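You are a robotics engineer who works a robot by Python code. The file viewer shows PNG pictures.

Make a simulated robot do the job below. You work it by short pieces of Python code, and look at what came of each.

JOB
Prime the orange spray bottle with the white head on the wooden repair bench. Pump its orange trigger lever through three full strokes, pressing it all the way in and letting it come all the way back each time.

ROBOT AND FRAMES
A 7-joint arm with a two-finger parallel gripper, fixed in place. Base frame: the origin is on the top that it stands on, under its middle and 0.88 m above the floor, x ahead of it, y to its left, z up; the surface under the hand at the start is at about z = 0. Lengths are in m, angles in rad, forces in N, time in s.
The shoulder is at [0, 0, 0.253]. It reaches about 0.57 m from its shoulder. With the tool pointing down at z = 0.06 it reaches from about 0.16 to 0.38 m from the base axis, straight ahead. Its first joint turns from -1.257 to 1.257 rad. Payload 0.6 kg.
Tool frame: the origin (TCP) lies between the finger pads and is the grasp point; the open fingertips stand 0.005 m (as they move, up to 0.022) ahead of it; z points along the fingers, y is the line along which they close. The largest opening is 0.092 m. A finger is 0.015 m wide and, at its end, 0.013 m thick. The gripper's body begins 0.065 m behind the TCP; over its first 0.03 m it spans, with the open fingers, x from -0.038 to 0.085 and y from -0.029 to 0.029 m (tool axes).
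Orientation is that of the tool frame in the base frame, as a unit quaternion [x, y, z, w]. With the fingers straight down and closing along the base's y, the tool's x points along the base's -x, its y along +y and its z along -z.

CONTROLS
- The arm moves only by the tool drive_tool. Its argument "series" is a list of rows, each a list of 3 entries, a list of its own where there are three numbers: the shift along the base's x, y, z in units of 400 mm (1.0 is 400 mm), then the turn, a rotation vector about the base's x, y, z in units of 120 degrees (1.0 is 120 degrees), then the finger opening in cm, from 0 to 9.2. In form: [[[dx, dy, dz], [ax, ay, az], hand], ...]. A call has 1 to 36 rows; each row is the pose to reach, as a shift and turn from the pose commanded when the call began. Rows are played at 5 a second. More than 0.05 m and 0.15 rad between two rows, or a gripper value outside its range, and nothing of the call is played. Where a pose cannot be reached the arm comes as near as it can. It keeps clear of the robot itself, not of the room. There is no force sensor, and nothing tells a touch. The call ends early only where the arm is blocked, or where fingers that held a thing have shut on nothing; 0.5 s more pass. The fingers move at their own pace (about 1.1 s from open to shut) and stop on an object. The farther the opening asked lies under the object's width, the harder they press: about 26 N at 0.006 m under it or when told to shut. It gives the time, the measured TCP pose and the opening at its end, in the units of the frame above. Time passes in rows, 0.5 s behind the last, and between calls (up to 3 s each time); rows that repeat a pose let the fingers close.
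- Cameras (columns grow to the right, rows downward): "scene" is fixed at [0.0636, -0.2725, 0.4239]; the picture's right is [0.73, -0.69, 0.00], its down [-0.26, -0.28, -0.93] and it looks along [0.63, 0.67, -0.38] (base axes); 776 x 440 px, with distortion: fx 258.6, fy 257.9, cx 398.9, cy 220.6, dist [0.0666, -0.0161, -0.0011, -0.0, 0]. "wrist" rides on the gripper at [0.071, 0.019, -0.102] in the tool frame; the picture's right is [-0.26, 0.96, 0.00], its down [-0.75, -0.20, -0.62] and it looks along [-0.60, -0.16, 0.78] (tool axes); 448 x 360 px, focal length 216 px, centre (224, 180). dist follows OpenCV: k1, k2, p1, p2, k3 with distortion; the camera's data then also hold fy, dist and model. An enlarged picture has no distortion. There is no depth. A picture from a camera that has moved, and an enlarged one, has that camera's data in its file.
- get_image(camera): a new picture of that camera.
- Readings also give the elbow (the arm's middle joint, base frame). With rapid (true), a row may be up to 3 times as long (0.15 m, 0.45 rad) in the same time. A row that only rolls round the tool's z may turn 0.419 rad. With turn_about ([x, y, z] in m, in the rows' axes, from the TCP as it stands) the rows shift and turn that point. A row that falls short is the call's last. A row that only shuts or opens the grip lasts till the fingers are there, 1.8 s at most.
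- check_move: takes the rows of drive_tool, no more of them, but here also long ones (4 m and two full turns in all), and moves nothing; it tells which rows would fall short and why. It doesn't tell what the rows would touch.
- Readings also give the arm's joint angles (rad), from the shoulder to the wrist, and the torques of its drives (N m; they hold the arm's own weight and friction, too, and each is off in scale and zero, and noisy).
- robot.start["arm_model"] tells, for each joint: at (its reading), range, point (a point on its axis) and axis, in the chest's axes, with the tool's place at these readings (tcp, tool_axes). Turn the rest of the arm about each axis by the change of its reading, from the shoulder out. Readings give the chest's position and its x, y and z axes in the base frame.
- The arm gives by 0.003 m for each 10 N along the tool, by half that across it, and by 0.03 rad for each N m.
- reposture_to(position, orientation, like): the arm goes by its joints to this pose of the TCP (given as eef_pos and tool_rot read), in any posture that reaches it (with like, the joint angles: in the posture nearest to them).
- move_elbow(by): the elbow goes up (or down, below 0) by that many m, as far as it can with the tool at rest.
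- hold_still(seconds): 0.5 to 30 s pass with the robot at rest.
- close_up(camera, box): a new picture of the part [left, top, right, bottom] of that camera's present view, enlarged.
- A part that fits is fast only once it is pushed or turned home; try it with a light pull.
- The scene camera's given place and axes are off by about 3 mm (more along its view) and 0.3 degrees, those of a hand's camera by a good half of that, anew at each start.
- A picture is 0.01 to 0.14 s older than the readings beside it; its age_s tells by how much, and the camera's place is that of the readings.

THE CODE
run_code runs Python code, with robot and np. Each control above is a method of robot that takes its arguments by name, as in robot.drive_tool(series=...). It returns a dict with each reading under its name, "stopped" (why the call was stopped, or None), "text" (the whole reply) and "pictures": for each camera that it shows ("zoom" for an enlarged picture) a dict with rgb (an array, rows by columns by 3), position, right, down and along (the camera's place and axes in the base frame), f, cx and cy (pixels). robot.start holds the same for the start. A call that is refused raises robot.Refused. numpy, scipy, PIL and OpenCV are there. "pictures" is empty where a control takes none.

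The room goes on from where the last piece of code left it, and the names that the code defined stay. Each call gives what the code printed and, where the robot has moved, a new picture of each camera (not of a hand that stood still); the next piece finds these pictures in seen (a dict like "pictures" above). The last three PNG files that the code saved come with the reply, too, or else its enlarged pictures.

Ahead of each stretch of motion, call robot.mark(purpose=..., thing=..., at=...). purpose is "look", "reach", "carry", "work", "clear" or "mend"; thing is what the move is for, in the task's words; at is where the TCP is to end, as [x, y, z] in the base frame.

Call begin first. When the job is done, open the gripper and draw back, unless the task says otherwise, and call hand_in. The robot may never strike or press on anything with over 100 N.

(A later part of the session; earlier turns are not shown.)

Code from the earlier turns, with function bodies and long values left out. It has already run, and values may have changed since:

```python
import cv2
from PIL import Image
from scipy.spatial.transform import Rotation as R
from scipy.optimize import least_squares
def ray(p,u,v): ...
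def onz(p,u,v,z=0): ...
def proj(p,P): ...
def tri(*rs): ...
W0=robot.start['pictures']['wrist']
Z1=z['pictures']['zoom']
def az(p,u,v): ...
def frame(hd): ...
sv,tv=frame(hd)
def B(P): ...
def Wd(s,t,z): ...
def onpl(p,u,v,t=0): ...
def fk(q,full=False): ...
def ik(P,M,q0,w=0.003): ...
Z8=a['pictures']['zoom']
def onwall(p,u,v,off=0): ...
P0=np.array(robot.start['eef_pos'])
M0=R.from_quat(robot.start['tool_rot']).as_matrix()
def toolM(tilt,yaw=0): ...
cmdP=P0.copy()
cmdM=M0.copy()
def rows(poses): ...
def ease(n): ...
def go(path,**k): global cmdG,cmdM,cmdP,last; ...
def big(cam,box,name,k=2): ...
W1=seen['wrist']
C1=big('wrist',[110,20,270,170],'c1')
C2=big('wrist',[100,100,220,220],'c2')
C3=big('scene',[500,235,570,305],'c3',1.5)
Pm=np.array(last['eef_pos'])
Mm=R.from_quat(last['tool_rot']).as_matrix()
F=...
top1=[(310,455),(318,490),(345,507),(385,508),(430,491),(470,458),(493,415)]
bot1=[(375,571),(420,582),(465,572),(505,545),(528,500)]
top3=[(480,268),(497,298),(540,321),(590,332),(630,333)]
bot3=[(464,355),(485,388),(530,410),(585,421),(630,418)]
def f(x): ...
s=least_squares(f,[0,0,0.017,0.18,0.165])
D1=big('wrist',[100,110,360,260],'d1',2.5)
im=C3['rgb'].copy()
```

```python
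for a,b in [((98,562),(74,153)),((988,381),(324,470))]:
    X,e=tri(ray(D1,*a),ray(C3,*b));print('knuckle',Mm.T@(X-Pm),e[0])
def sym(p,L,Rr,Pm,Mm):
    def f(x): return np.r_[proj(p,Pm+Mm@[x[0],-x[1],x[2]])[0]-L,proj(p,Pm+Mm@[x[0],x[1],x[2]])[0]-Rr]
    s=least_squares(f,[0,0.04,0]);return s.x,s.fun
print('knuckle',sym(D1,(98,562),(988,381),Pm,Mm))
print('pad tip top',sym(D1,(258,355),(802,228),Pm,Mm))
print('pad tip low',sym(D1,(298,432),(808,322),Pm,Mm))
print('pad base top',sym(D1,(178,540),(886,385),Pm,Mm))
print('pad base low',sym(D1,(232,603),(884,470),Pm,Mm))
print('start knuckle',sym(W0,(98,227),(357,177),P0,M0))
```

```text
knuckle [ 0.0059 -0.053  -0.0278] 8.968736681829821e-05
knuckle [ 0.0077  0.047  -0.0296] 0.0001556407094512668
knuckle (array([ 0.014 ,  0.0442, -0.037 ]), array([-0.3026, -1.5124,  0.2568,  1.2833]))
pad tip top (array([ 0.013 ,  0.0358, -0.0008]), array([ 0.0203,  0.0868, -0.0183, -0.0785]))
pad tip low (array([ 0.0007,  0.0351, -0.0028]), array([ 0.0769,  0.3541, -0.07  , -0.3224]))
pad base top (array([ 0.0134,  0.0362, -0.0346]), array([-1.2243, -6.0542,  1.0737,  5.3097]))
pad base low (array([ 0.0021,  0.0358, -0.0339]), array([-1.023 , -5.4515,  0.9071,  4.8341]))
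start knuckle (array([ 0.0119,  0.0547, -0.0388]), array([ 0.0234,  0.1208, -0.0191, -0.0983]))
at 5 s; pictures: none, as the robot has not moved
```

```python
def ontool(p,uv,x,Pm,Mm):
    o,d=ray(p,*uv);o=Mm.T@(o-Pm);d=Mm.T@d;return o+d*(x-o[0])/d[0]
for x in [0.007,0.010,0.013]:
    print(x,'start',ontool(W0,(98,227),x,P0,M0),ontool(Z8,(287,247),x,P0,M0),'now',ontool(D1,(98,562),x,Pm,Mm),ontool(D1,(988,381),x,Pm,Mm))
for x in [0.0065,0.009]:
  for n,L,Rr,sg in [('tip top',(258,355),(802,228),1),('tip low',(298,432),(808,322),-1),('base top',(178,540),(886,385),1),('base low',(232,603),(884,470),-1)]:
    print(x,n,ontool(D1,L,sg*x,Pm,Mm),ontool(D1,Rr,sg*x,Pm,Mm))
print('outer',ontool(D1,(170,390),0.005,Pm,Mm),ontool(D1,(916,232),0.005,Pm,Mm))
print(M0.T@(W0['position']-P0),M0.T@W0['along'],Mm.T@D1['along'],M0.T@W0['right'],Mm.T@D1['right'])
Image.fromarray(cv2.resize(W0['rgb'][110:300,60:400],None,fx=3.3,fy=3.3,interpolation=cv2.INTER_CUBIC)).save('e0.png')
Image.fromarray(cv2.resize(W1['rgb'][110:300,60:400],None,fx=3.3,fy=3.3,interpolation=cv2.INTER_CUBIC)).save('e1.png')
```

```text
0.007 start [ 0.007  -0.0609 -0.0335] [ 0.007   0.0579 -0.034 ] now [ 0.007  -0.0518 -0.029 ] [ 0.007   0.0474 -0.0286]
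0.01 start [ 0.01   -0.0572 -0.0367] [ 0.01    0.0562 -0.0371] now [ 0.01   -0.0484 -0.0326] [ 0.01    0.0461 -0.0321]
0.013 start [ 0.013  -0.0534 -0.0398] [ 0.013   0.0545 -0.0402] now [ 0.013  -0.0451 -0.0361] [ 0.013   0.0447 -0.0356]
0.0065 tip top [ 0.0065 -0.0419  0.0107] [0.0065 0.0378 0.0107]
0.0065 tip low [-0.0065 -0.0406  0.0077] [-0.0065  0.0368  0.0075]
0.0065 base top [ 0.0065 -0.0423 -0.0274] [ 0.0065  0.0385 -0.0254]
0.0065 base low [-0.0065 -0.0422 -0.0261] [-0.0065  0.0382 -0.0243]
0.009 tip top [ 0.009  -0.0396  0.0063] [0.009  0.037  0.0062]
0.009 tip low [-0.009  -0.0425  0.0113] [-0.009   0.0374  0.0111]
0.009 base top [ 0.009  -0.0399 -0.0304] [ 0.009   0.0377 -0.0284]
0.009 base low [-0.009  -0.0442 -0.0236] [-0.009   0.0388 -0.0217]
outer [ 0.005  -0.0567  0.0091] [0.005  0.051  0.0056]
[ 0.0716  0.0205 -0.1012] [-0.6035 -0.1655  0.78  ] [-0.6023 -0.1653  0.781 ] [-0.2631  0.9647  0.0012] [-0.2603  0.9655  0.0036]
at 5 s; pictures: e0.png, e1.png
```

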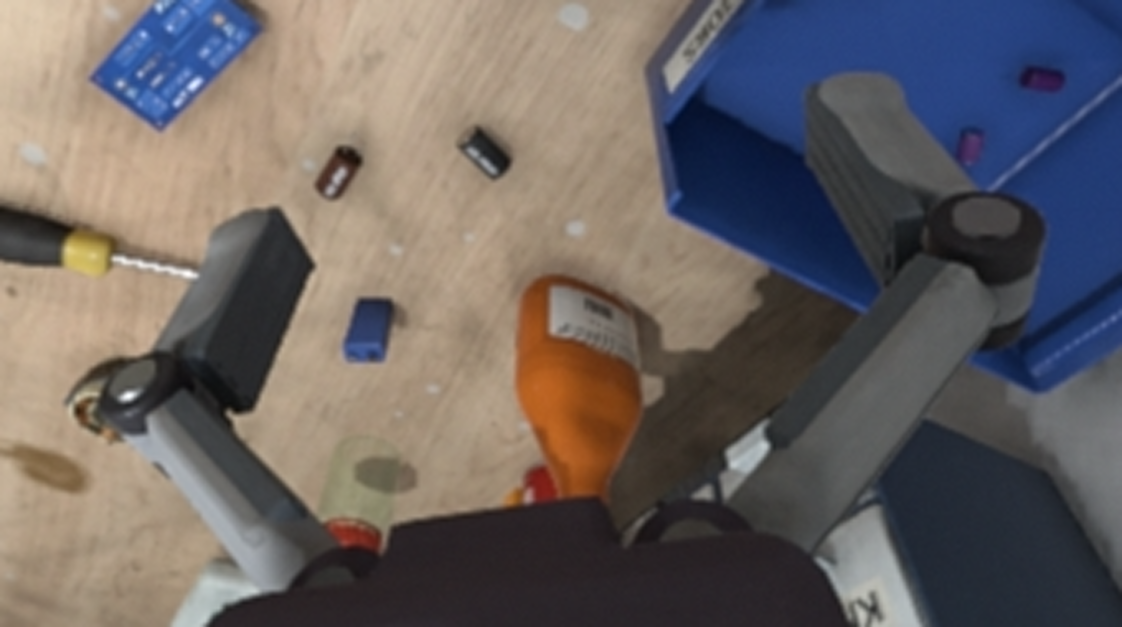

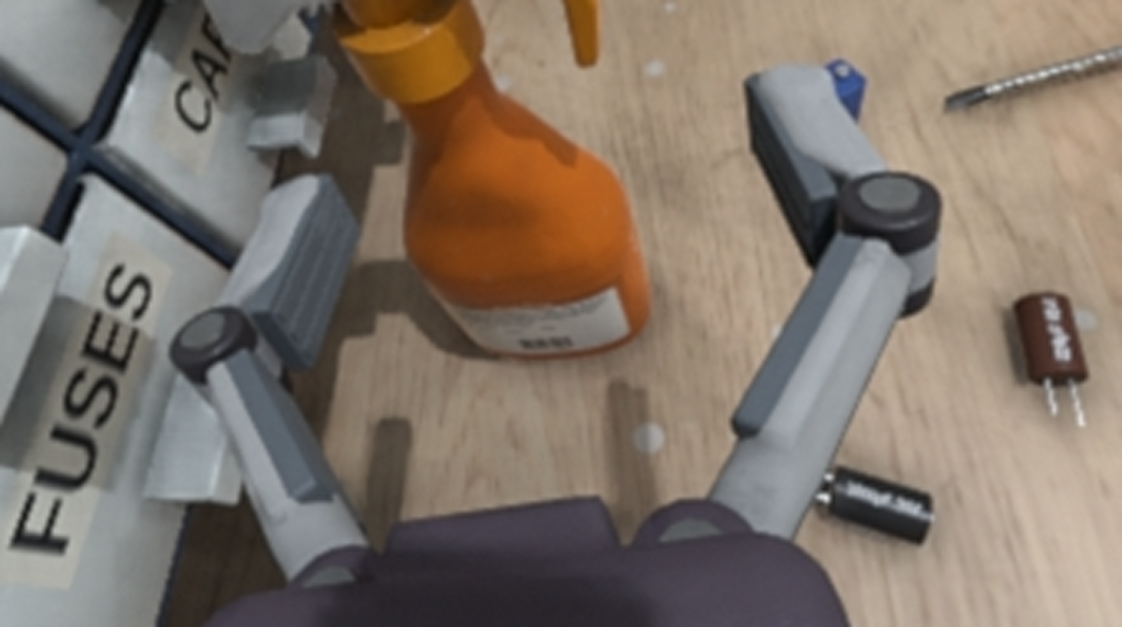

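```python
print('tail',onpl(C1,190,507,-0.009),onpl(C1,250,442,-0.009),onpl(C1,80,330,-0.005),onpl(C1,150,495,-0.009))
print('nuts handle',B(tri(ray(C1,42,385),ray(C3,428,41))[0]),B(tri(ray(C1,74,430),ray(C3,423,77))[0]))
def ext(g):
    L=0.0556;d=g/2-0.006;return 0.022-(L-np.sqrt(L*L-d*d))
Mg=toolM(13,2)@R.from_euler('z',9,degrees=True).as_matrix()
print('y axis',Mg[:,1]@sv,Mg[:,1]@tv,Mg[2,1])
def tcp_for(C,g): return C-Mg@np.array([0,-g/2,ext(g)-0.009])
G0=0.070
Cin=Wd(-0.019,0.001,0.166)
Pin=tcp_for(Cin,G0);Pal=Pin-0.028*Mg[:,2]
print(B(Pin),B(Pal),'front pad',B(Cin+G0*Mg[:,1]))
rv=R.from_matrix(Mg@cmdM.T).as_rotvec()
path=[(cmdP+(Pal-cmdP)*u,R.from_rotvec(rv*u).as_matrix()@cmdM,G0) for u in ease(6)]
q=np.array(last['joint angles']) if 'joint angles' in last else None
print(last.keys())
print(robot.check_move(series=rows(path+[(Pin,Mg,G0),(tcp_for(Cin,0.04),Mg,G0)]))['text'])
```

```text
tail [-0.0372 -0.009   0.1834] [-0.0203 -0.009   0.1932] [-0.0352 -0.005   0.2142] [-0.0419 -0.009   0.1874]
nuts handle [-0.0366 -0.0173  0.2138] [-0.0394 -0.0154  0.2046]
y axis 0.9883147842482483 -0.000698835004016247 -0.15242505983589336
[ 0.0158 -0.0037  0.1618] [ 0.0167 -0.031   0.1681] front pad [0.0502 0.001  0.1553]
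dict_keys(['stopped', 'text', 'time_s', 'eef_pos', 'tool_rot', 'grip_width', 'joint angles', 'joint torques', 'elbow', "joints allow a turn about the tool's z of", 'chest position', 'chest axes', 'pictures'])
every row is in reach
at 5 s; pictures: scene, wrist
```

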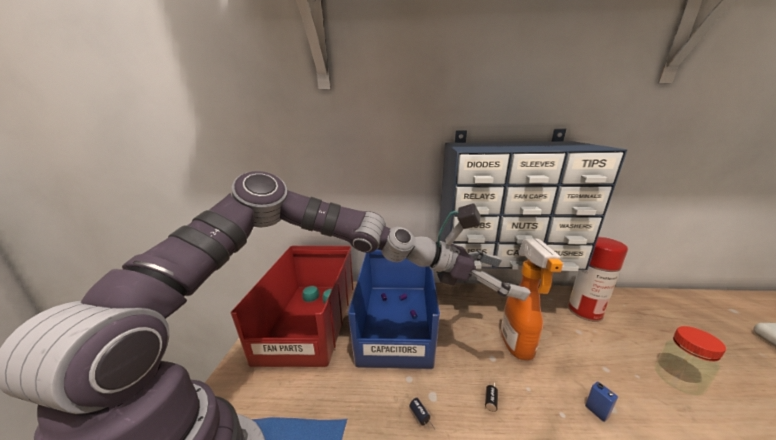

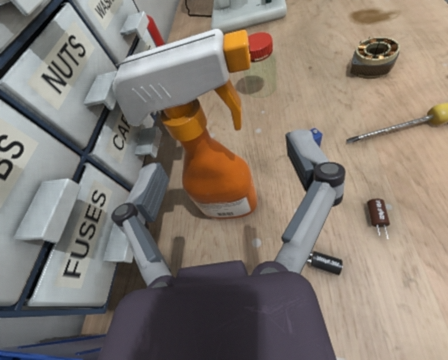

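```python
robot.mark(purpose='reach',thing='orange trigger lever and neck of the spray bottle',at=list(map(float,Pal)))
r=go(path)
E1=big('wrist',[110,50,350,250],'f1',2.4)
E2=big('wrist',[120,120,220,220],'f2',2)
E3=big('scene',[495,235,565,305],'f3',1.5)
```

```text
time_s: 7.1
eef_pos: [0.465, -0.1395, 0.1673]
tool_rot: [0.709, -0.331, 0.598, 0.172]
grip_width: 0.07
joint angles: [-0.468, 1.377, -0.976, 1.253, 0.267, -0.016, -1.791]
joint torques: [0.12, -4.88, -2.73, -1.43, 1.12, -0.2, -0.04]
elbow: [0.1766, 0.0703, 0.2751]
joints allow a turn about the tool's z of: [6.283, -2.269]
chest position: [0.0001, -0.0015, 0.2527]
chest axes: [[1.0, 0.0, 0.0], [0.0, 1.0, 0.0], [0.0, 0.0, 1.0]]
stopped None B [ 0.017  -0.0319  0.1673] err [-0.0008  0.0004 -0.0008] [-0.0001  0.0004 -0.0012]
at 7 s; pictures: scene, wrist, f1.png, f2.png, f3.png
```

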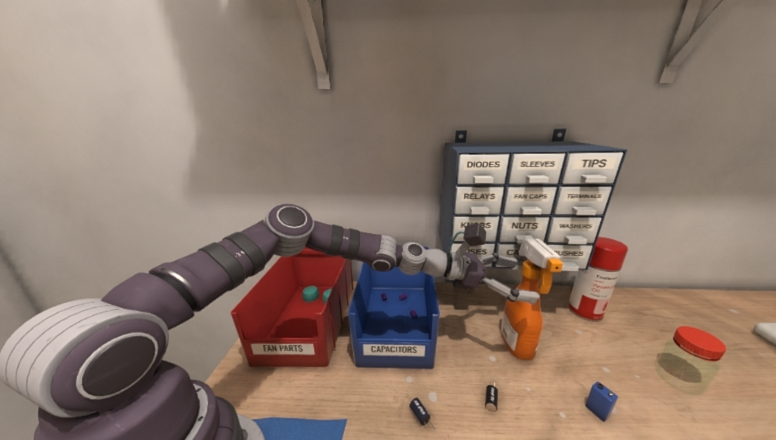

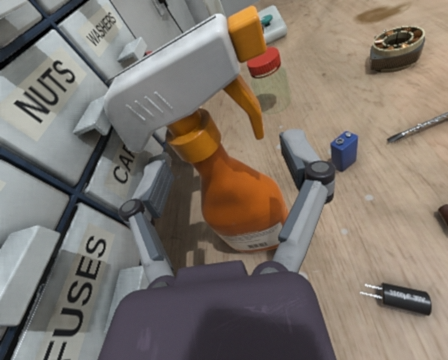

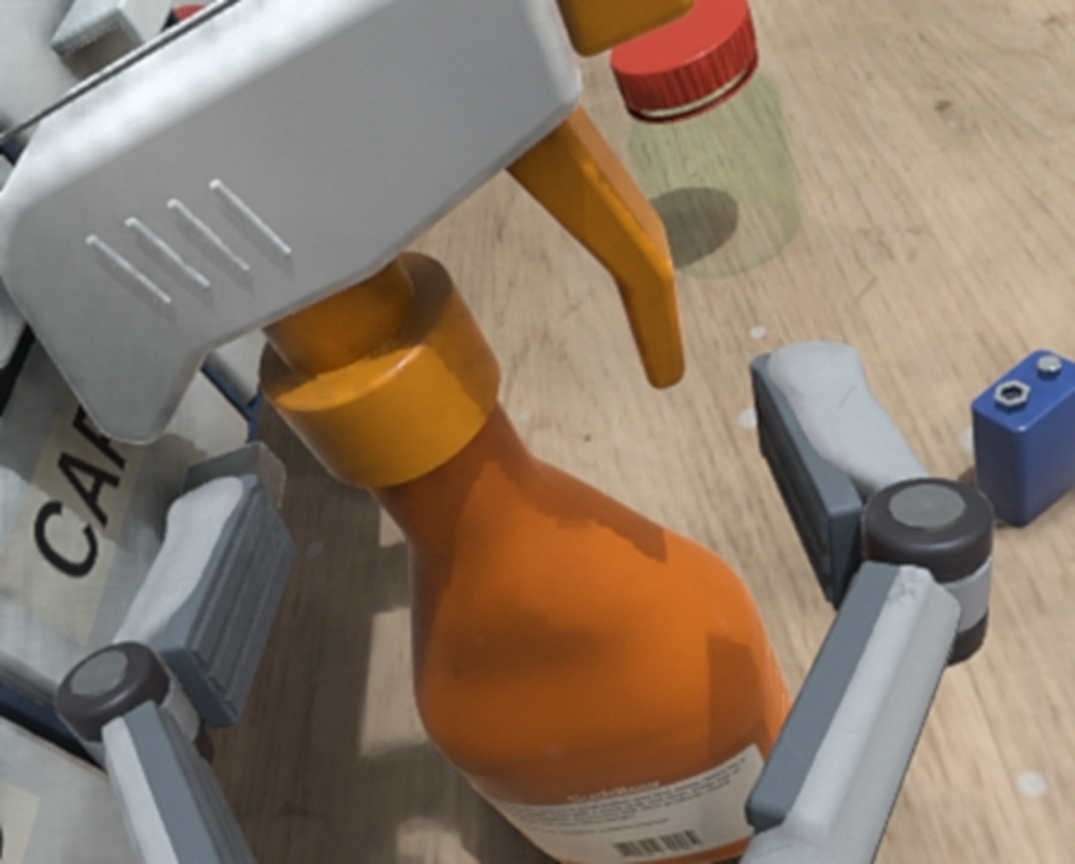

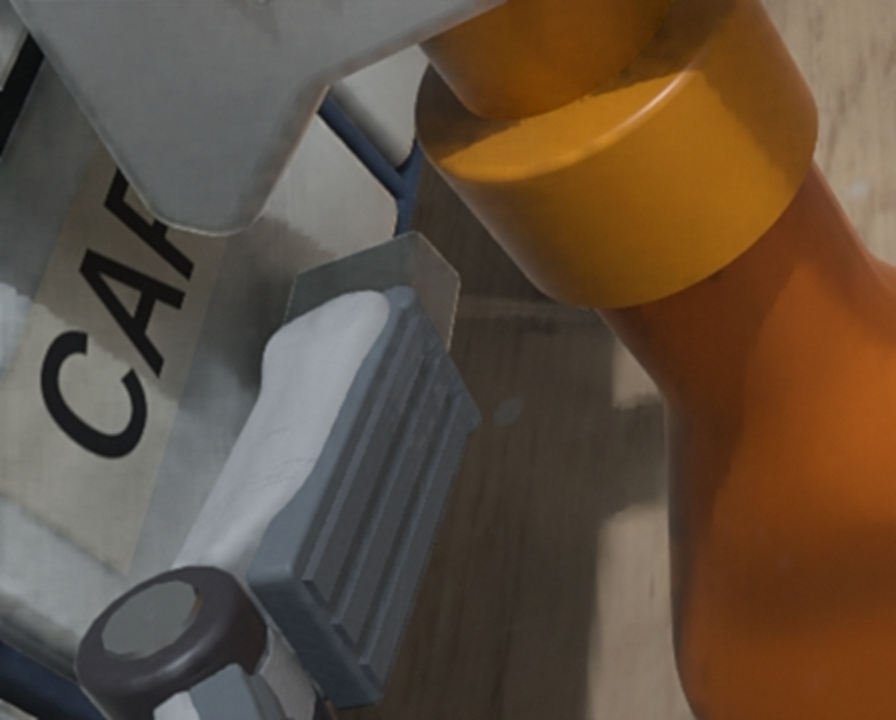

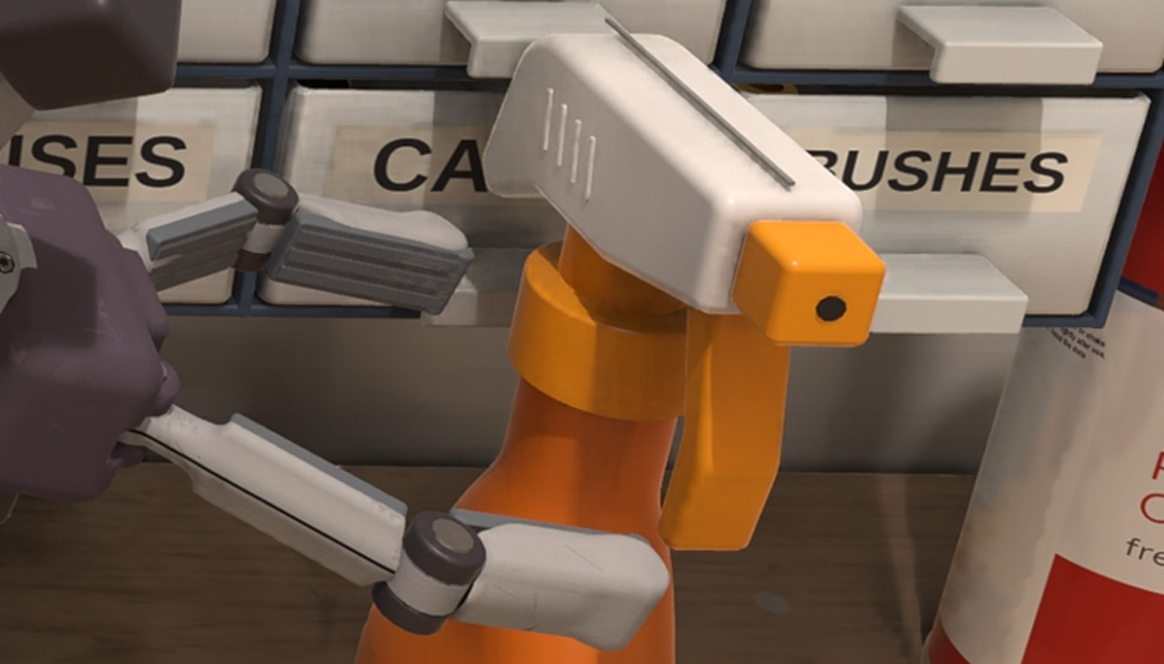

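```python
Pm=np.array(last['eef_pos']);Mm=R.from_quat(last['tool_rot']).as_matrix()
T=lambda X: Mm.T@(X-Pm)
print('cam',T(E1['position']))
F={'rib1 top':(E1,(91,239),(550,90)),'rib4 bot':(E1,(288,252),(588,199)),
'trig tip near front':(E1,(679,384),(673,550)),'trig knee':(E1,(657,260),(706,470)),
'pad top':(E2,(410,288),(473,254)),'pad low':(E2,(481,422),(441,313)),'pad base top':(E2,(293,578),(297,222)),'pad base low':(E2,(381,702),(272,283)),'knL':(E1,(99,675),(263,184)),'knR':(E1,(927,506),(453,535)),'tail':(E2,(205,233),(497,193))}
for n,(c,a,b) in F.items():
    X,e=tri(ray(c,*a),ray(E3,*b));print(n,B(X),round(e[0],4),'tool',T(X))
topE=[(417,120),(440,168),(490,180),(560,167),(630,128),(690,65)]
botE=[(560,302),(610,308),(690,287),(760,238),(810,165)]
def f(x):
    r=[]
    for c,pts,zz in [(E2,topE,x[3]),(E2,botE,x[4]),(C3,top3,x[3]+x[5]),(C3,bot3,x[4]+x[5])]:
        for uv in pts:
            r.append(np.linalg.norm(B(onz(c,*uv,zz))[:2]-x[:2])-x[2])
    return r+[0.3*(x[5]-0.002)]
s=least_squares(f,[0,0,0.017,0.18,0.165,0]);print(s.x,np.abs(s.fun).max())
x=s.x
print('collar back top/bot in tool',T(Wd(x[0]-x[2],x[1],x[3])),T(Wd(x[0]-x[2],x[1],x[4])))
print('handle',T(Wd(-0.0375,-0.0158,0.157)),T(onz(E2,415,232,0.157)),B(onz(E2,415,232,0.157)))
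print('wrist only pads',ontool(E2,(410,288),0.007,Pm,Mm),ontool(E2,(481,422),-0.008,Pm,Mm),ontool(E2,(263,355),0.005,Pm,Mm),ontool(E1,(751,362),0.007,Pm,Mm))
```

```text
cam [ 0.0699  0.0193 -0.1026]
rib1 top [-0.0161 -0.0124  0.2136] 0.0009 tool [ 0.0441 -0.0398  0.0096]
rib4 bot [ 0.0038 -0.0123  0.2019] 0.0007 tool [ 0.0358 -0.0184  0.0117]
trig tip near front [ 0.0415 -0.0064  0.1542] 0.0002 tool [-0.0031  0.0262  0.027 ]
trig knee [ 0.045  -0.0059  0.1747] 0.0017 tool [0.0172 0.0265 0.0227]
pad top [-0.0185 -0.0189  0.1767] 0.0005 tool [ 0.0067 -0.0366  0.0116]
pad low [-0.0216 -0.0214  0.1612] 0.0001 tool [-0.0092 -0.0373  0.0129]
pad base top [-0.0193 -0.0531  0.1833] 0.0005 tool [ 0.0052 -0.0383 -0.023 ]
pad base low [-0.0239 -0.0538  0.1668] 0.0005 tool [-0.0115 -0.0404 -0.0199]
knL [-0.0266 -0.0573  0.1878] 0.001 tool [ 0.0074 -0.0462 -0.0279]
knR [ 0.0634 -0.0568  0.1741] 0.0 tool [ 0.0078  0.0448 -0.0273]
tail [-0.0411 -0.0045  0.1786] 0.002 tool [ 0.0085 -0.0592  0.026 ]
[-0.0009 -0.0004  0.0159  0.1816  0.1633 -0.0016] 0.00107275772867315
collar back top/bot in tool [ 0.0159 -0.0356  0.0286] [-0.0017 -0.0328  0.0327]
handle [-0.0144 -0.0523  0.0198] [-0.0071 -0.0518  0.0502] [-0.0369  0.0155  0.157 ]
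wrist only pads [ 0.007  -0.0368  0.012 ] [-0.008  -0.0364  0.0111] [ 0.005  -0.0516  0.0099] [0.007  0.035  0.0106]
at 7 s; pictures: none, as the robot has not moved
```

```python
Pin=Pal+Mg@np.array([0.001,0.001,0.029])
robot.mark(purpose='reach',thing='orange trigger lever and neck of the spray bottle',at=list(map(float,Pin)))
r=go([(Pal+(Pin-Pal)*u,Mg,G0) for u in ease(5)])
def look(n):
    return big('wrist',[90,10,350,230],n+'w',2.4),big('scene',[495,232,570,307],n+'s',1.5)
G1,G2=look('g')
```

```text
time_s: 8.5
eef_pos: [0.486, -0.1589, 0.161]
tool_rot: [0.709, -0.331, 0.598, 0.173]
grip_width: 0.07
joint angles: [-0.302, 1.471, -0.986, 0.969, 0.232, 0.079, -1.81]
joint torques: [0.25, -5.35, -2.62, -1.57, 0.95, -0.26, -0.09]
elbow: [0.186, 0.0418, 0.2603]
joints allow a turn about the tool's z of: [6.283, -2.443]
chest position: [0.0001, -0.0015, 0.2527]
chest axes: [[1.0, 0.0, 0.0], [0.0, 1.0, 0.0], [0.0, 0.0, 1.0]]
stopped None B [ 0.0169 -0.0033  0.161 ] err [-0.0005  0.0005 -0.0013] [-0.0015  0.0011 -0.0024]
at 9 s; pictures: scene, wrist, gw.png, gs.png
```

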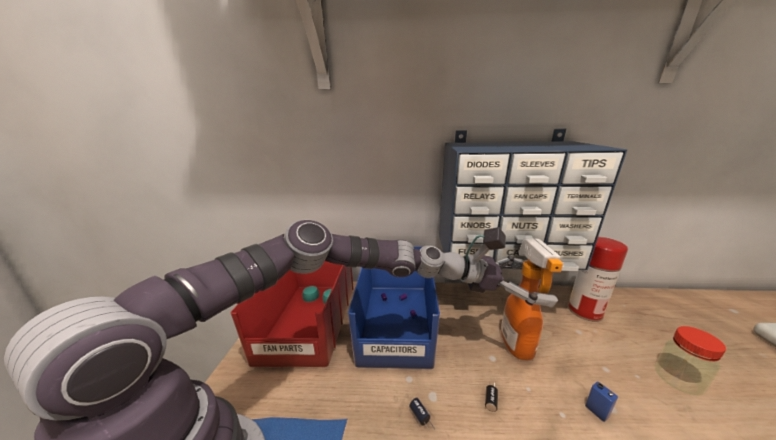

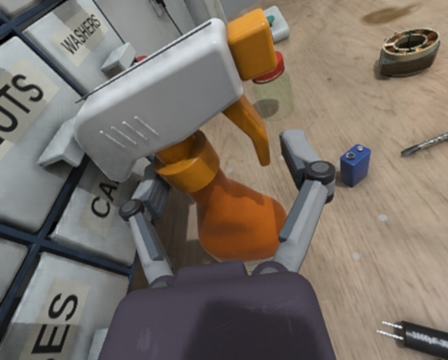

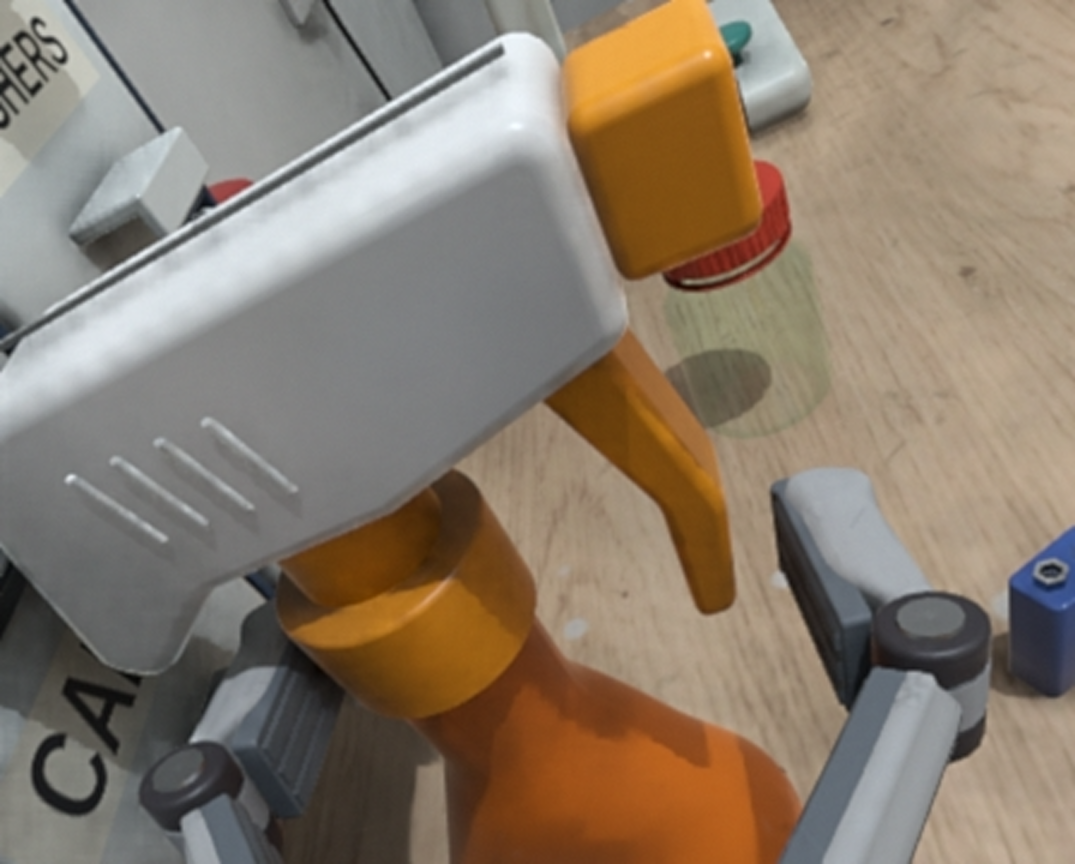

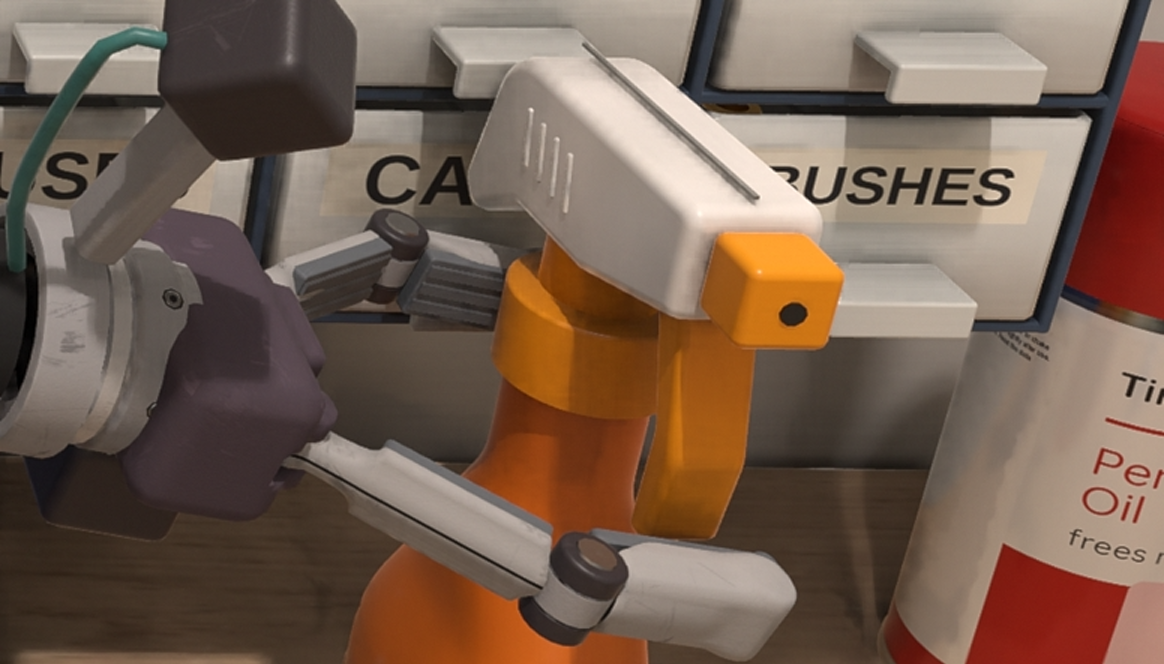

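```python
Pm=np.array(last['eef_pos']);Mm=R.from_quat(last['tool_rot']).as_matrix()
X,e=tri(ray(G1,729,610),ray(G2,643,537));print('tip',B(X),T(X),e)
assert T(X)[0]<0.001
def Pg(g,bias): return Pin+Mg@np.array([0,-(G0-g)/2+bias,-(ext(g)-ext(G0))])
gs=[0.066,0.062,0.058,0.054,0.050,0.046,0.042,0.037,0.030,0.030,0.030]
ga=[0.070,0.066,0.062,0.058,0.054,0.050,0.046,0.045,0.045,0.045,0.045]
bs=[0,0.001,0.0015,0.002,0.002,0.002,0.002,0.002,0.002,0.002,0.002]
path=[(Pg(a,b),Mg,g) for g,a,b in zip(gs,ga,bs)]
robot.mark(purpose='work',thing='orange trigger lever',at=list(map(float,path[-1][0])))
r=go(path)
H1,H2=look('h')
```

```text
tip [ 0.0421 -0.0074  0.1553] [-0.0027  0.0258 -0.0035] [np.float64(0.00018395770071205555), np.float64(0.00018395770071193203)]
time_s: 11.3
eef_pos: [0.4873, -0.15, 0.1627]
tool_rot: [0.709, -0.33, 0.599, 0.173]
grip_width: 0.0478
joint angles: [-0.321, 1.475, -0.986, 0.944, 0.243, 0.119, -1.812]
joint torques: [-2.02, -9.21, -4.53, -3.84, 2.33, -1.47, -0.12]
elbow: [0.1866, 0.0433, 0.2588]
joints allow a turn about the tool's z of: [6.283, -2.443]
chest position: [0.0001, -0.0015, 0.2527]
chest axes: [[1.0, 0.0, -0.0001], [0.0, 1.0, 0.0], [0.0001, 0.0, 1.0]]
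stopped None B [ 0.0095 -0.0084  0.1627] err [-0.0022 -0.0018 -0.0025] [-0.0034 -0.     -0.0006]
at 11 s; pictures: scene, wrist, hw.png, hs.png
```

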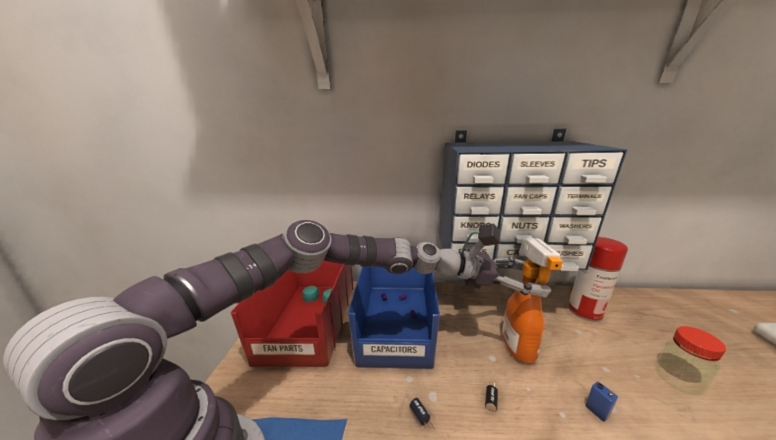

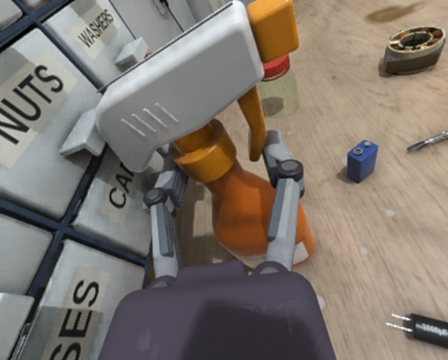

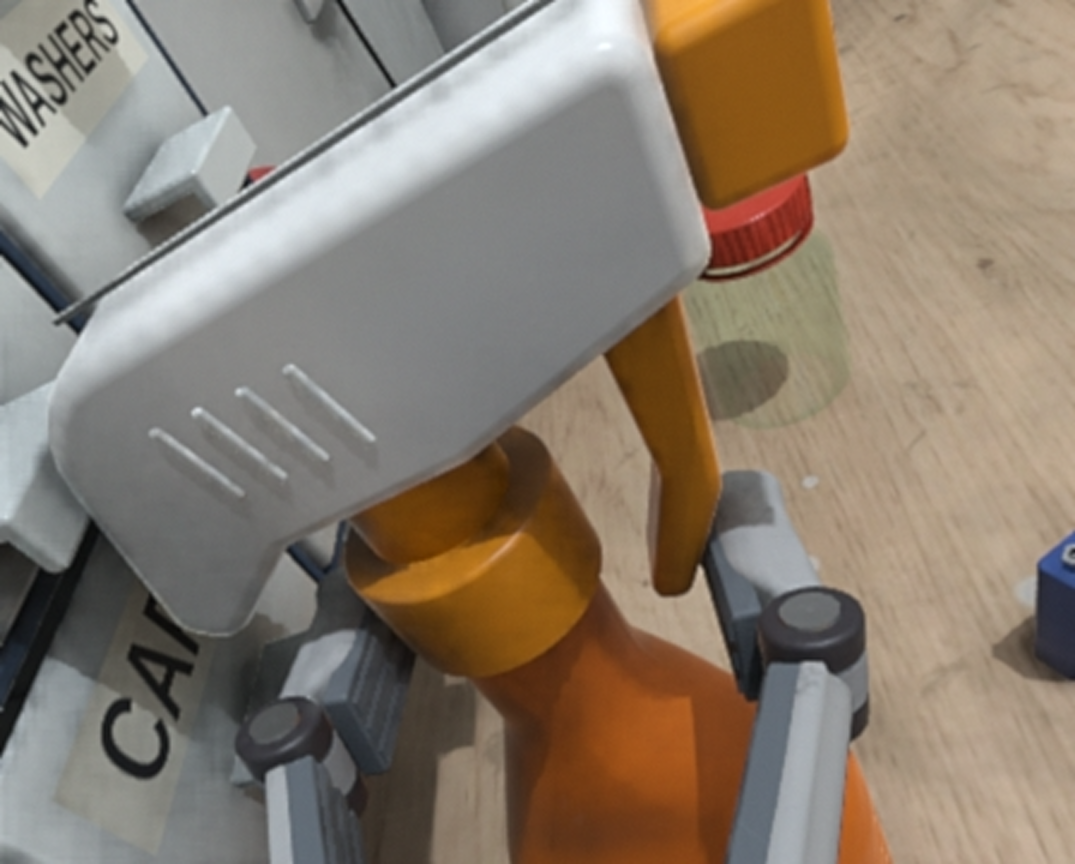

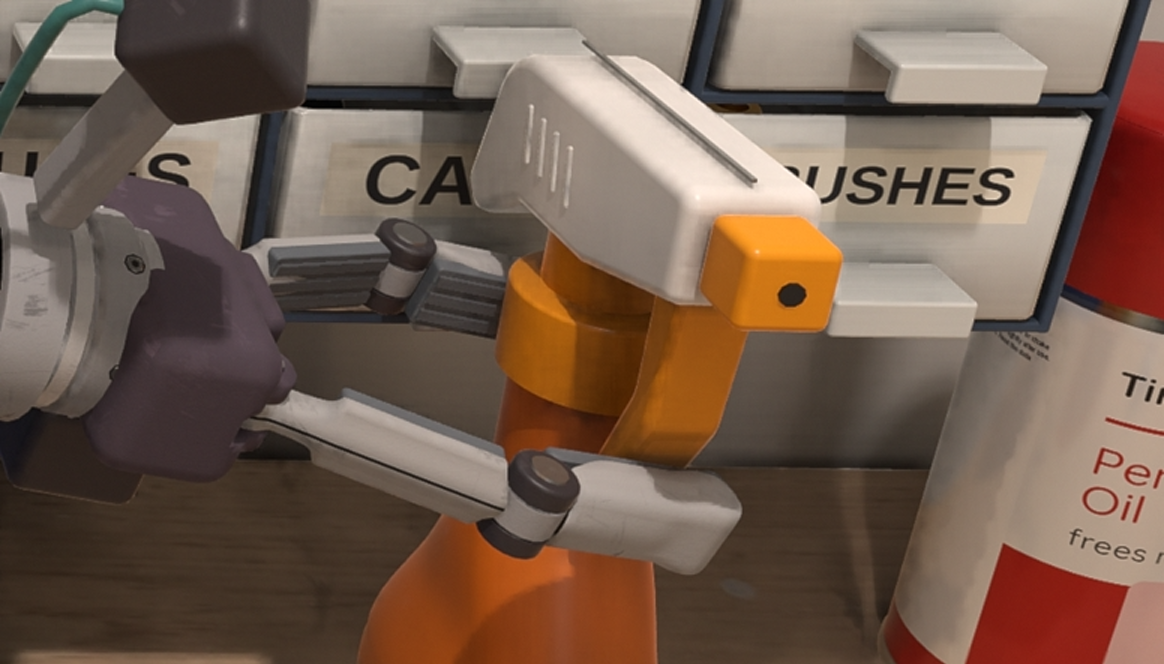

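```python
def Jac(q):
    p0,m0=fk(q);J=np.zeros((6,7))
    for i in range(7):
        d=np.zeros(7);d[i]=1e-5;p,m=fk(q+d);J[:3,i]=(p-p0)/1e-5;J[3:,i]=R.from_matrix(m@m0.T).as_rotvec()/1e-5
    return J
tau0=np.array([0.25,-5.35,-2.62,-1.57,0.95,-0.26,-0.09])
def force(r):
    J=Jac(np.array(r['joint angles']));Fv=-np.linalg.lstsq(J[:3].T,np.array(r['joint torques'])-tau0,rcond=None)[0]
    return np.array([Fv@sv,Fv@tv,Fv[2]])
print('force on hand s,t,z',force(last))
def ang(p,a,b,t):
    A=onpl(p,*a,t);Bb=onpl(p,*b,t);d=Bb-A;return round(np.degrees(np.arctan2(d[2],d[0])),1),A,Bb
print('rest head edge',ang(G1,(385,513),(620,340),-0.011))
print('now head edge',ang(H1,(468,457),(703,272),-0.011))
print('rest ribs',ang(G1,(71,480),(207,422),-0.012))
print('now ribs',ang(H1,(154,432),(289,369),-0.012))
print('rest upper back',ang(G1,(545,402),(660,505),-0.007))
print('now upper back',ang(H1,(605,355),(661,478),-0.007))
print('rest lower back',ang(G1,(660,505),(699,608),-0.007))
print('now lower back',ang(H1,(661,478),(655,588),-0.007))
I1=big('scene',[480,230,580,375],'i1',1.5)
I2=big('wrist',[50,70,200,220],'i2',2)
I3=big('wrist',[200,70,310,180],'i3',2)
```

```text
force on hand s,t,z [ 2.8765  4.2666 -9.0089]
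rest head edge (np.float64(14.9), array([ 0.0102, -0.011 ,  0.1952]), array([ 0.0426, -0.011 ,  0.2039]))
now head edge (np.float64(16.9), array([ 0.0127, -0.011 ,  0.1977]), array([ 0.0431, -0.011 ,  0.2069]))
rest ribs (np.float64(-1.7), array([-0.0166, -0.012 ,  0.2148]), array([ 0.0012, -0.012 ,  0.2143]))
now ribs (np.float64(-0.2), array([-0.0154, -0.012 ,  0.216 ]), array([ 0.0019, -0.012 ,  0.2159]))
rest upper back (np.float64(-70.7), array([ 0.0322, -0.007 ,  0.1981]), array([ 0.0391, -0.007 ,  0.1783]))
now upper back (np.float64(-88.9), array([ 0.0309, -0.007 ,  0.2004]), array([ 0.0313, -0.007 ,  0.1816]))
rest lower back (np.float64(-92.3), array([ 0.0391, -0.007 ,  0.1783]), array([ 0.0383, -0.007 ,  0.1575]))
now lower back (np.float64(-110.3), array([ 0.0313, -0.007 ,  0.1816]), array([ 0.0244, -0.007 ,  0.163 ]))
at 11 s; pictures: i1.png, i2.png, i3.png
```

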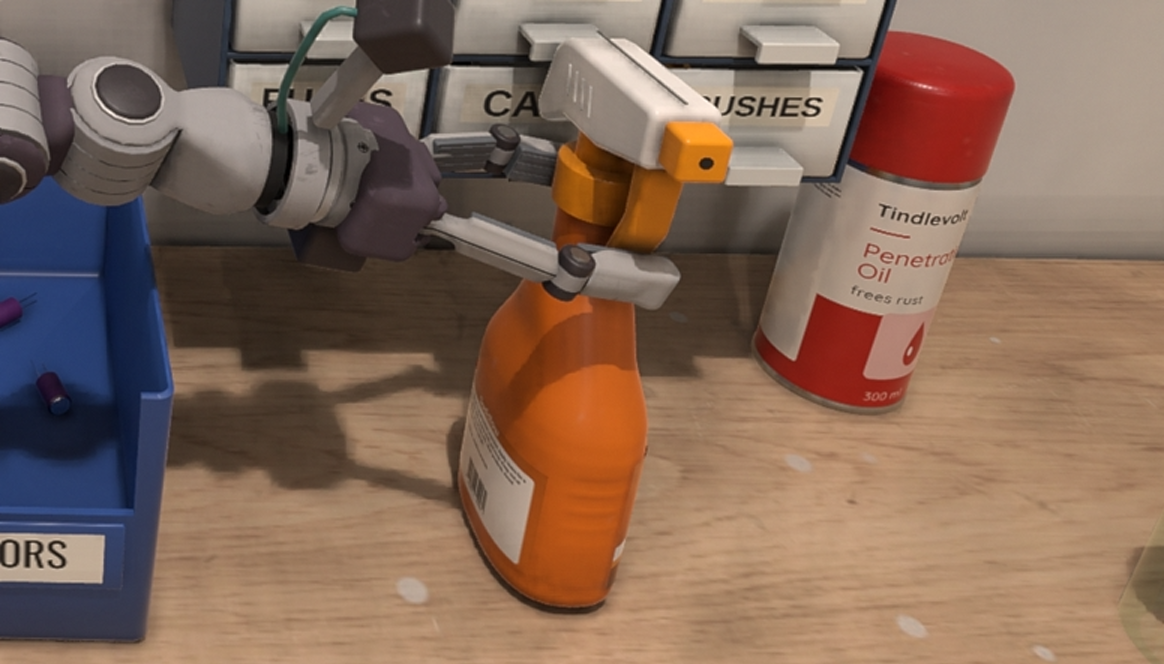

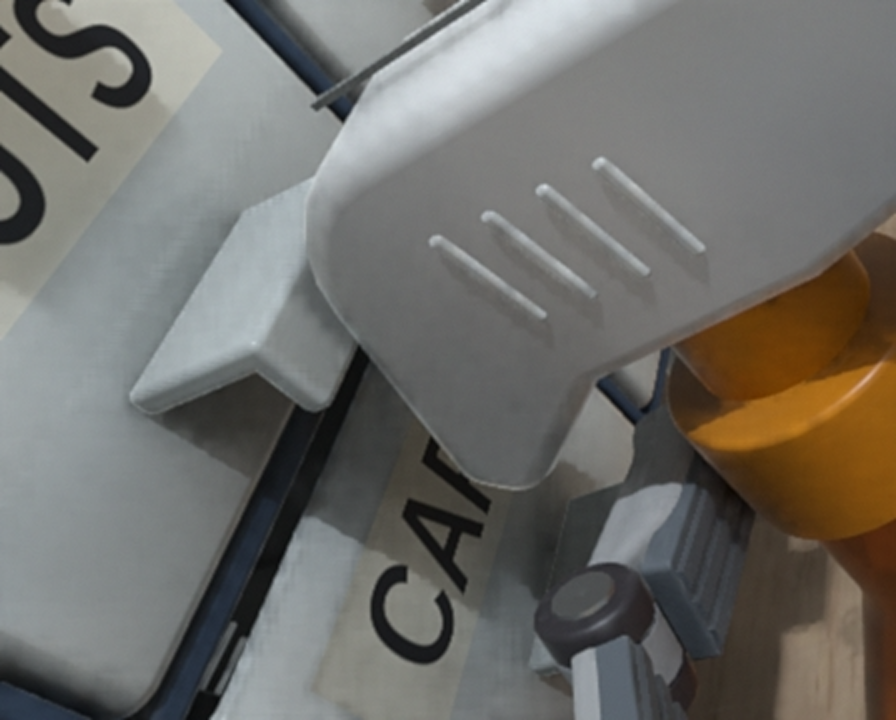

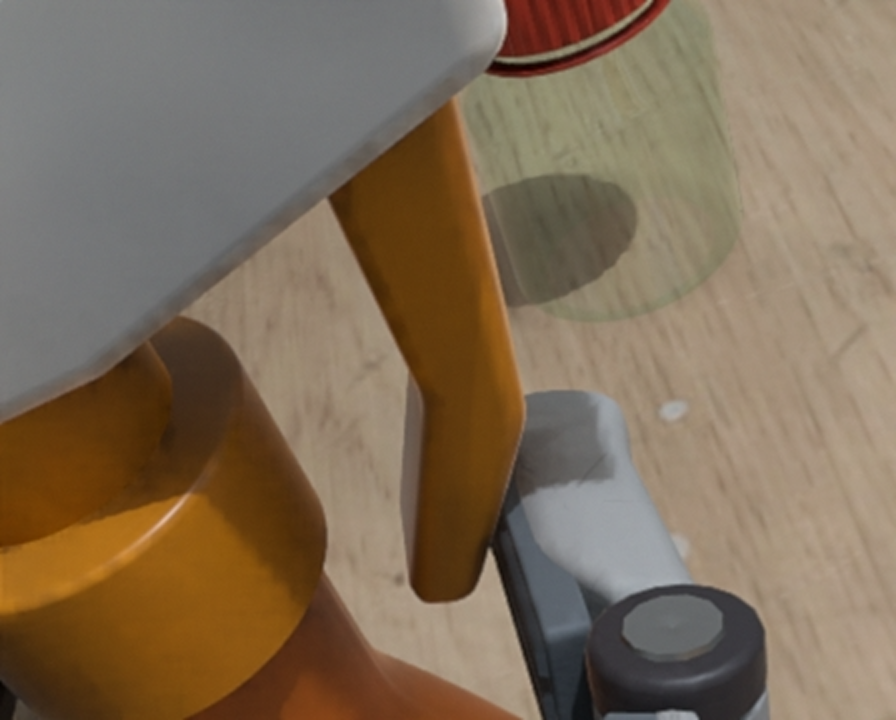

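```python
for a,b in [((326,383),(519,561)),((338,331),(533,483))]:
    A=onpl(Z1,*a,-0.022);print(A,onpl(I1,*b,-0.022))
for n,a,b,t in [('hole',(793,314),(792,294),-0.001),('stripe b',(584,44),(584,42),0),('stripe f',(757,198),(754,182),0)]:
    print(n,onpl(G2,*a,t),onpl(H2,*b,t))
print(onpl(H1,57,321,0),onpl(I2,314,107,0),onpl(C1,93,215,0))
print('nuts handle',onpl(I2,256,345,-0.016),onpl(I2,318,412,-0.016),'head back',onpl(I2,310,265,-0.008),onpl(I2,360,345,-0.008),onpl(I2,465,478,-0.008))
```

```text
[ 0.031  -0.022   0.0179] [ 0.0384 -0.022   0.0219]
[ 0.0314 -0.022   0.0595] [ 0.036 -0.022  0.06 ]
hole [ 0.0565 -0.001   0.2119] [ 0.055  -0.001   0.2148]
stripe b [-0.0241 -0.      0.223 ] [-0.0242  0.      0.2233]
stripe f [0.0387 0.     0.2239] [ 0.0368 -0.      0.226 ]
[-0.0229 -0.      0.2261] [-0.0233  0.      0.226 ] [-0.0255 -0.      0.2258]
nuts handle [-0.0346 -0.016   0.2161] [-0.0366 -0.016   0.2076] head back [-0.0304 -0.008   0.217 ] [-0.0339 -0.008   0.2079] [-0.0388 -0.008   0.1878]
at 11 s; pictures: none, as the robot has not moved
```

```python
gp=0.0478
cloc=lambda g: np.array([0.007,-g/2,ext(g)-0.010])
Cnow=cmdP+cmdM@cloc(gp)
Cfix=Cnow+0.007*sv+np.array([0,0,-0.0012])
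def Mroll(d): return R.from_rotvec(tv*np.radians(d)).as_matrix()@Mg
print(Mroll(2.3)[2,1],Mg[2,1],B(Cnow),B(Pin+Mg@cloc(G0)))
path=[(Cnow+(Cfix-Cnow)*u-Mroll(2.3*u)@cloc(gp),Mroll(2.3*u),0.030) for u in ease(4)]
robot.mark(purpose='mend',thing='spray bottle',at=list(map(float,path[-1][0])))
r=go(path);print(force(r))
J1,J2=look('j')
J3=big('scene',[480,230,580,375],'j3',1.5)
WP1=robot.get_image(camera='wrist')['pictures']['wrist']
```

```text
-0.19196510934132094 -0.15242505983589336 [-0.0162  0.0024  0.1736] [-0.0168  0.0028  0.1735]
time_s: 12.9
eef_pos: [0.4854, -0.1533, 0.1631]
tool_rot: [0.704, -0.342, 0.602, 0.156]
grip_width: 0.0478
joint angles: [-0.326, 1.45, -0.97, 1.007, 0.239, 0.058, -1.782]
joint torques: [-0.15, -7.87, -4.3, -2.13, 2.22, -0.66, -0.03]
elbow: [0.1838, 0.0416, 0.2619]
joints allow a turn about the tool's z of: [6.283, -2.443]
chest position: [0.0001, -0.0015, 0.2527]
chest axes: [[1.0, 0.0, -0.0001], [0.0, 1.0, 0.0], [0.0001, 0.0, 1.0]]
stopped None B [ 0.0132 -0.0075  0.1631] err [ 0.0005 -0.0002  0.    ] [0.002  0.0018 0.0005]
[-1.2642  4.4203 -6.7989]
at 13 s; pictures: scene, wrist, jw.png, js.png, j3.png
```

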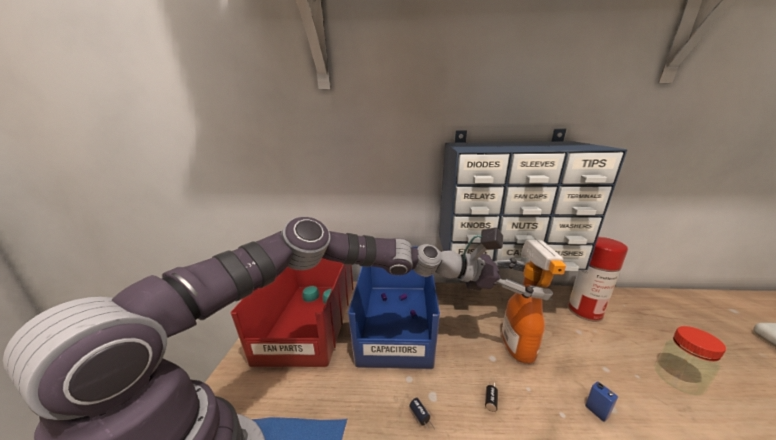

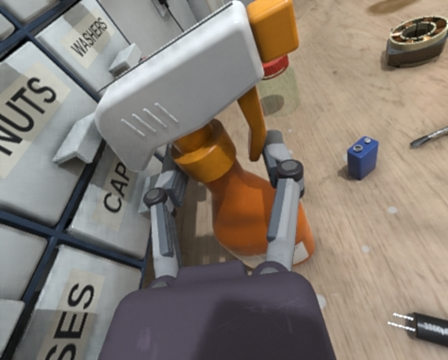

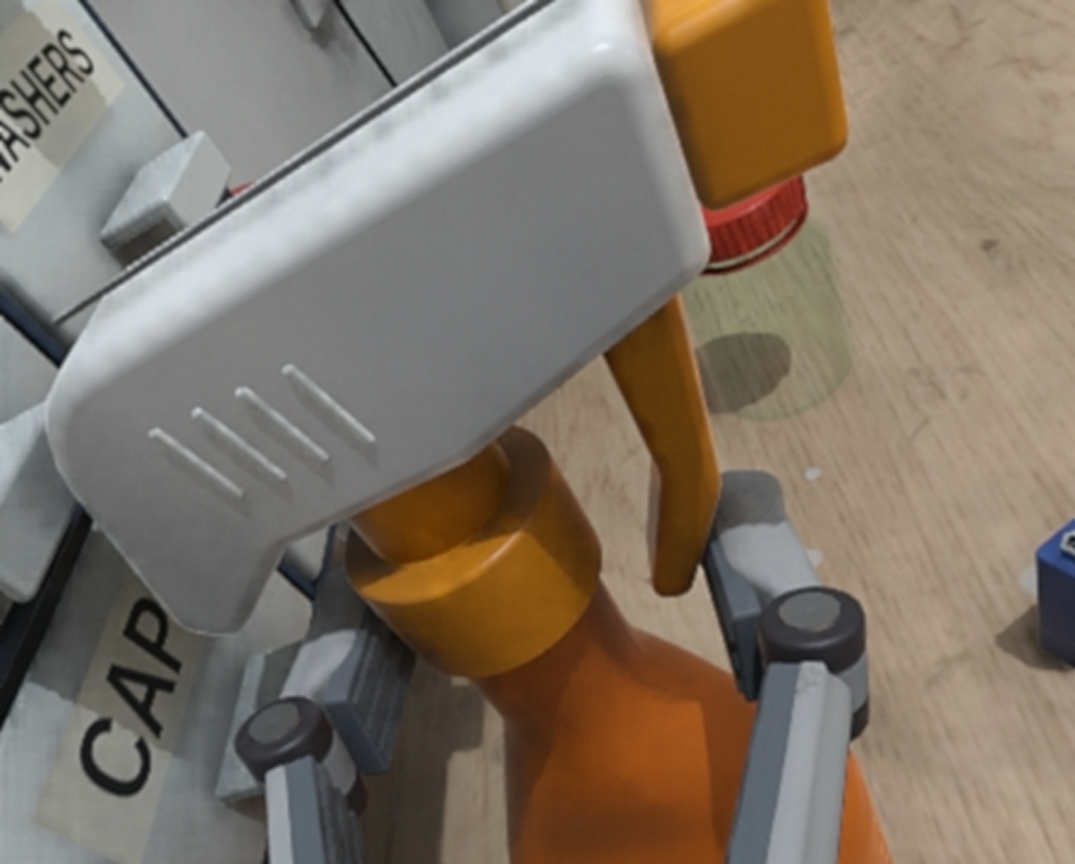

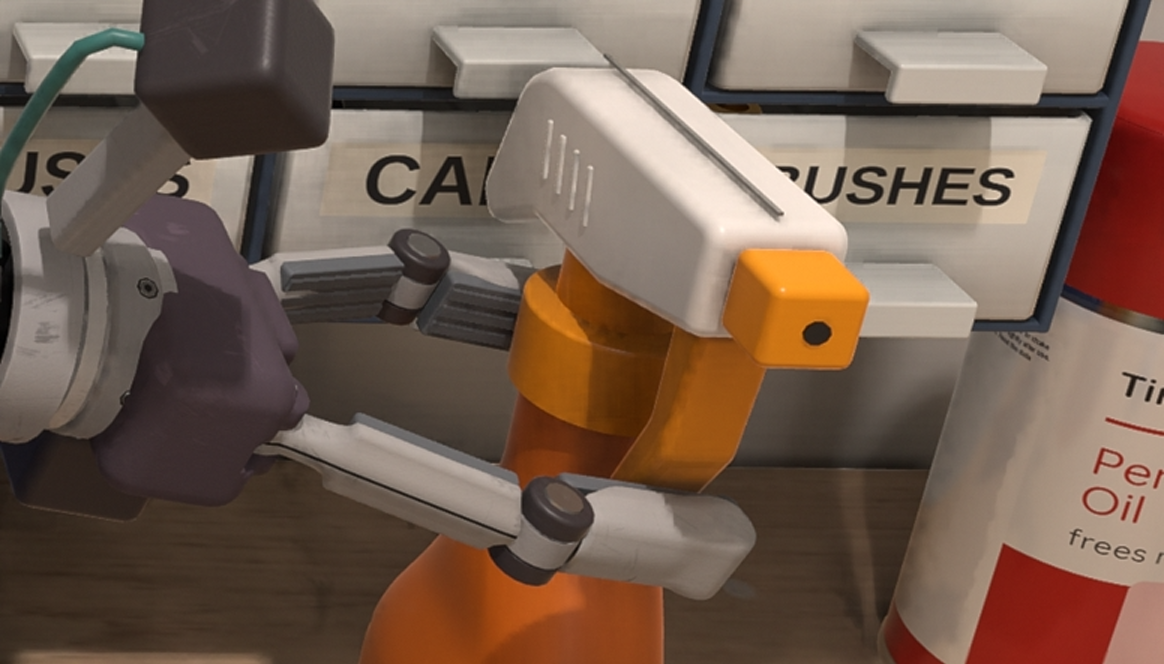

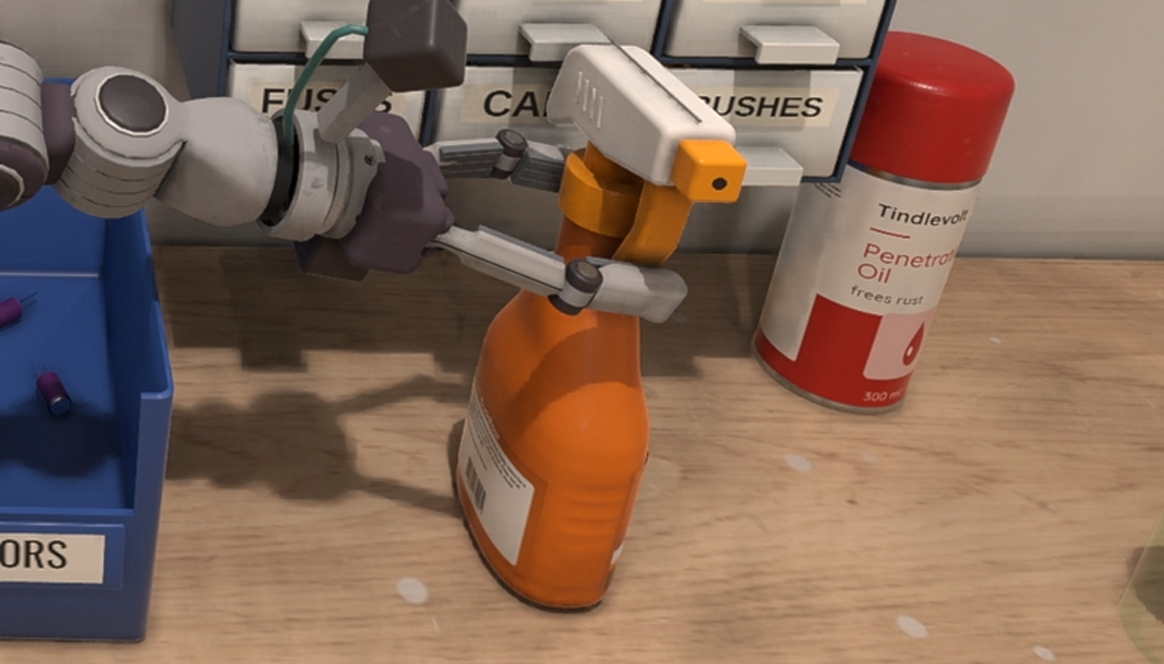

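```python
P=cmdP+np.array([0,0,-0.001])
robot.mark(purpose='work',thing='orange trigger lever',at=list(map(float,P)))
r=go([(P,cmdM,0.0455),(P,cmdM,0.0455)]);print(force(r))
K1,K2=look('k')
Image.fromarray(np.dstack([J1['rgb'][...,2],K1['rgb'][...,2],K1['rgb'][...,2]])).save('kd.png')
```

```text
time_s: 13.6
eef_pos: [0.4848, -0.1535, 0.1624]
tool_rot: [0.705, -0.342, 0.601, 0.155]
grip_width: 0.0478
joint angles: [-0.325, 1.452, -0.97, 1.005, 0.239, 0.058, -1.782]
joint torques: [0.16, -7.53, -4.04, -2.45, 2.28, -0.71, 0.01]
elbow: [0.1838, 0.0416, 0.2619]
joints allow a turn about the tool's z of: [6.283, -2.443]
chest position: [0.0001, -0.0015, 0.2527]
chest axes: [[1.0, 0.0, -0.0001], [0.0, 1.0, 0.0], [0.0001, 0.0, 1.0]]
stopped None B [ 0.0137 -0.0078  0.1624] err [-0.0001 -0.0004  0.0003] [0.0044 0.0037 0.0021]
[ 0.0669  0.3635 -5.4153]
at 14 s; pictures: scene, wrist, kw.png, ks.png, kd.png
```

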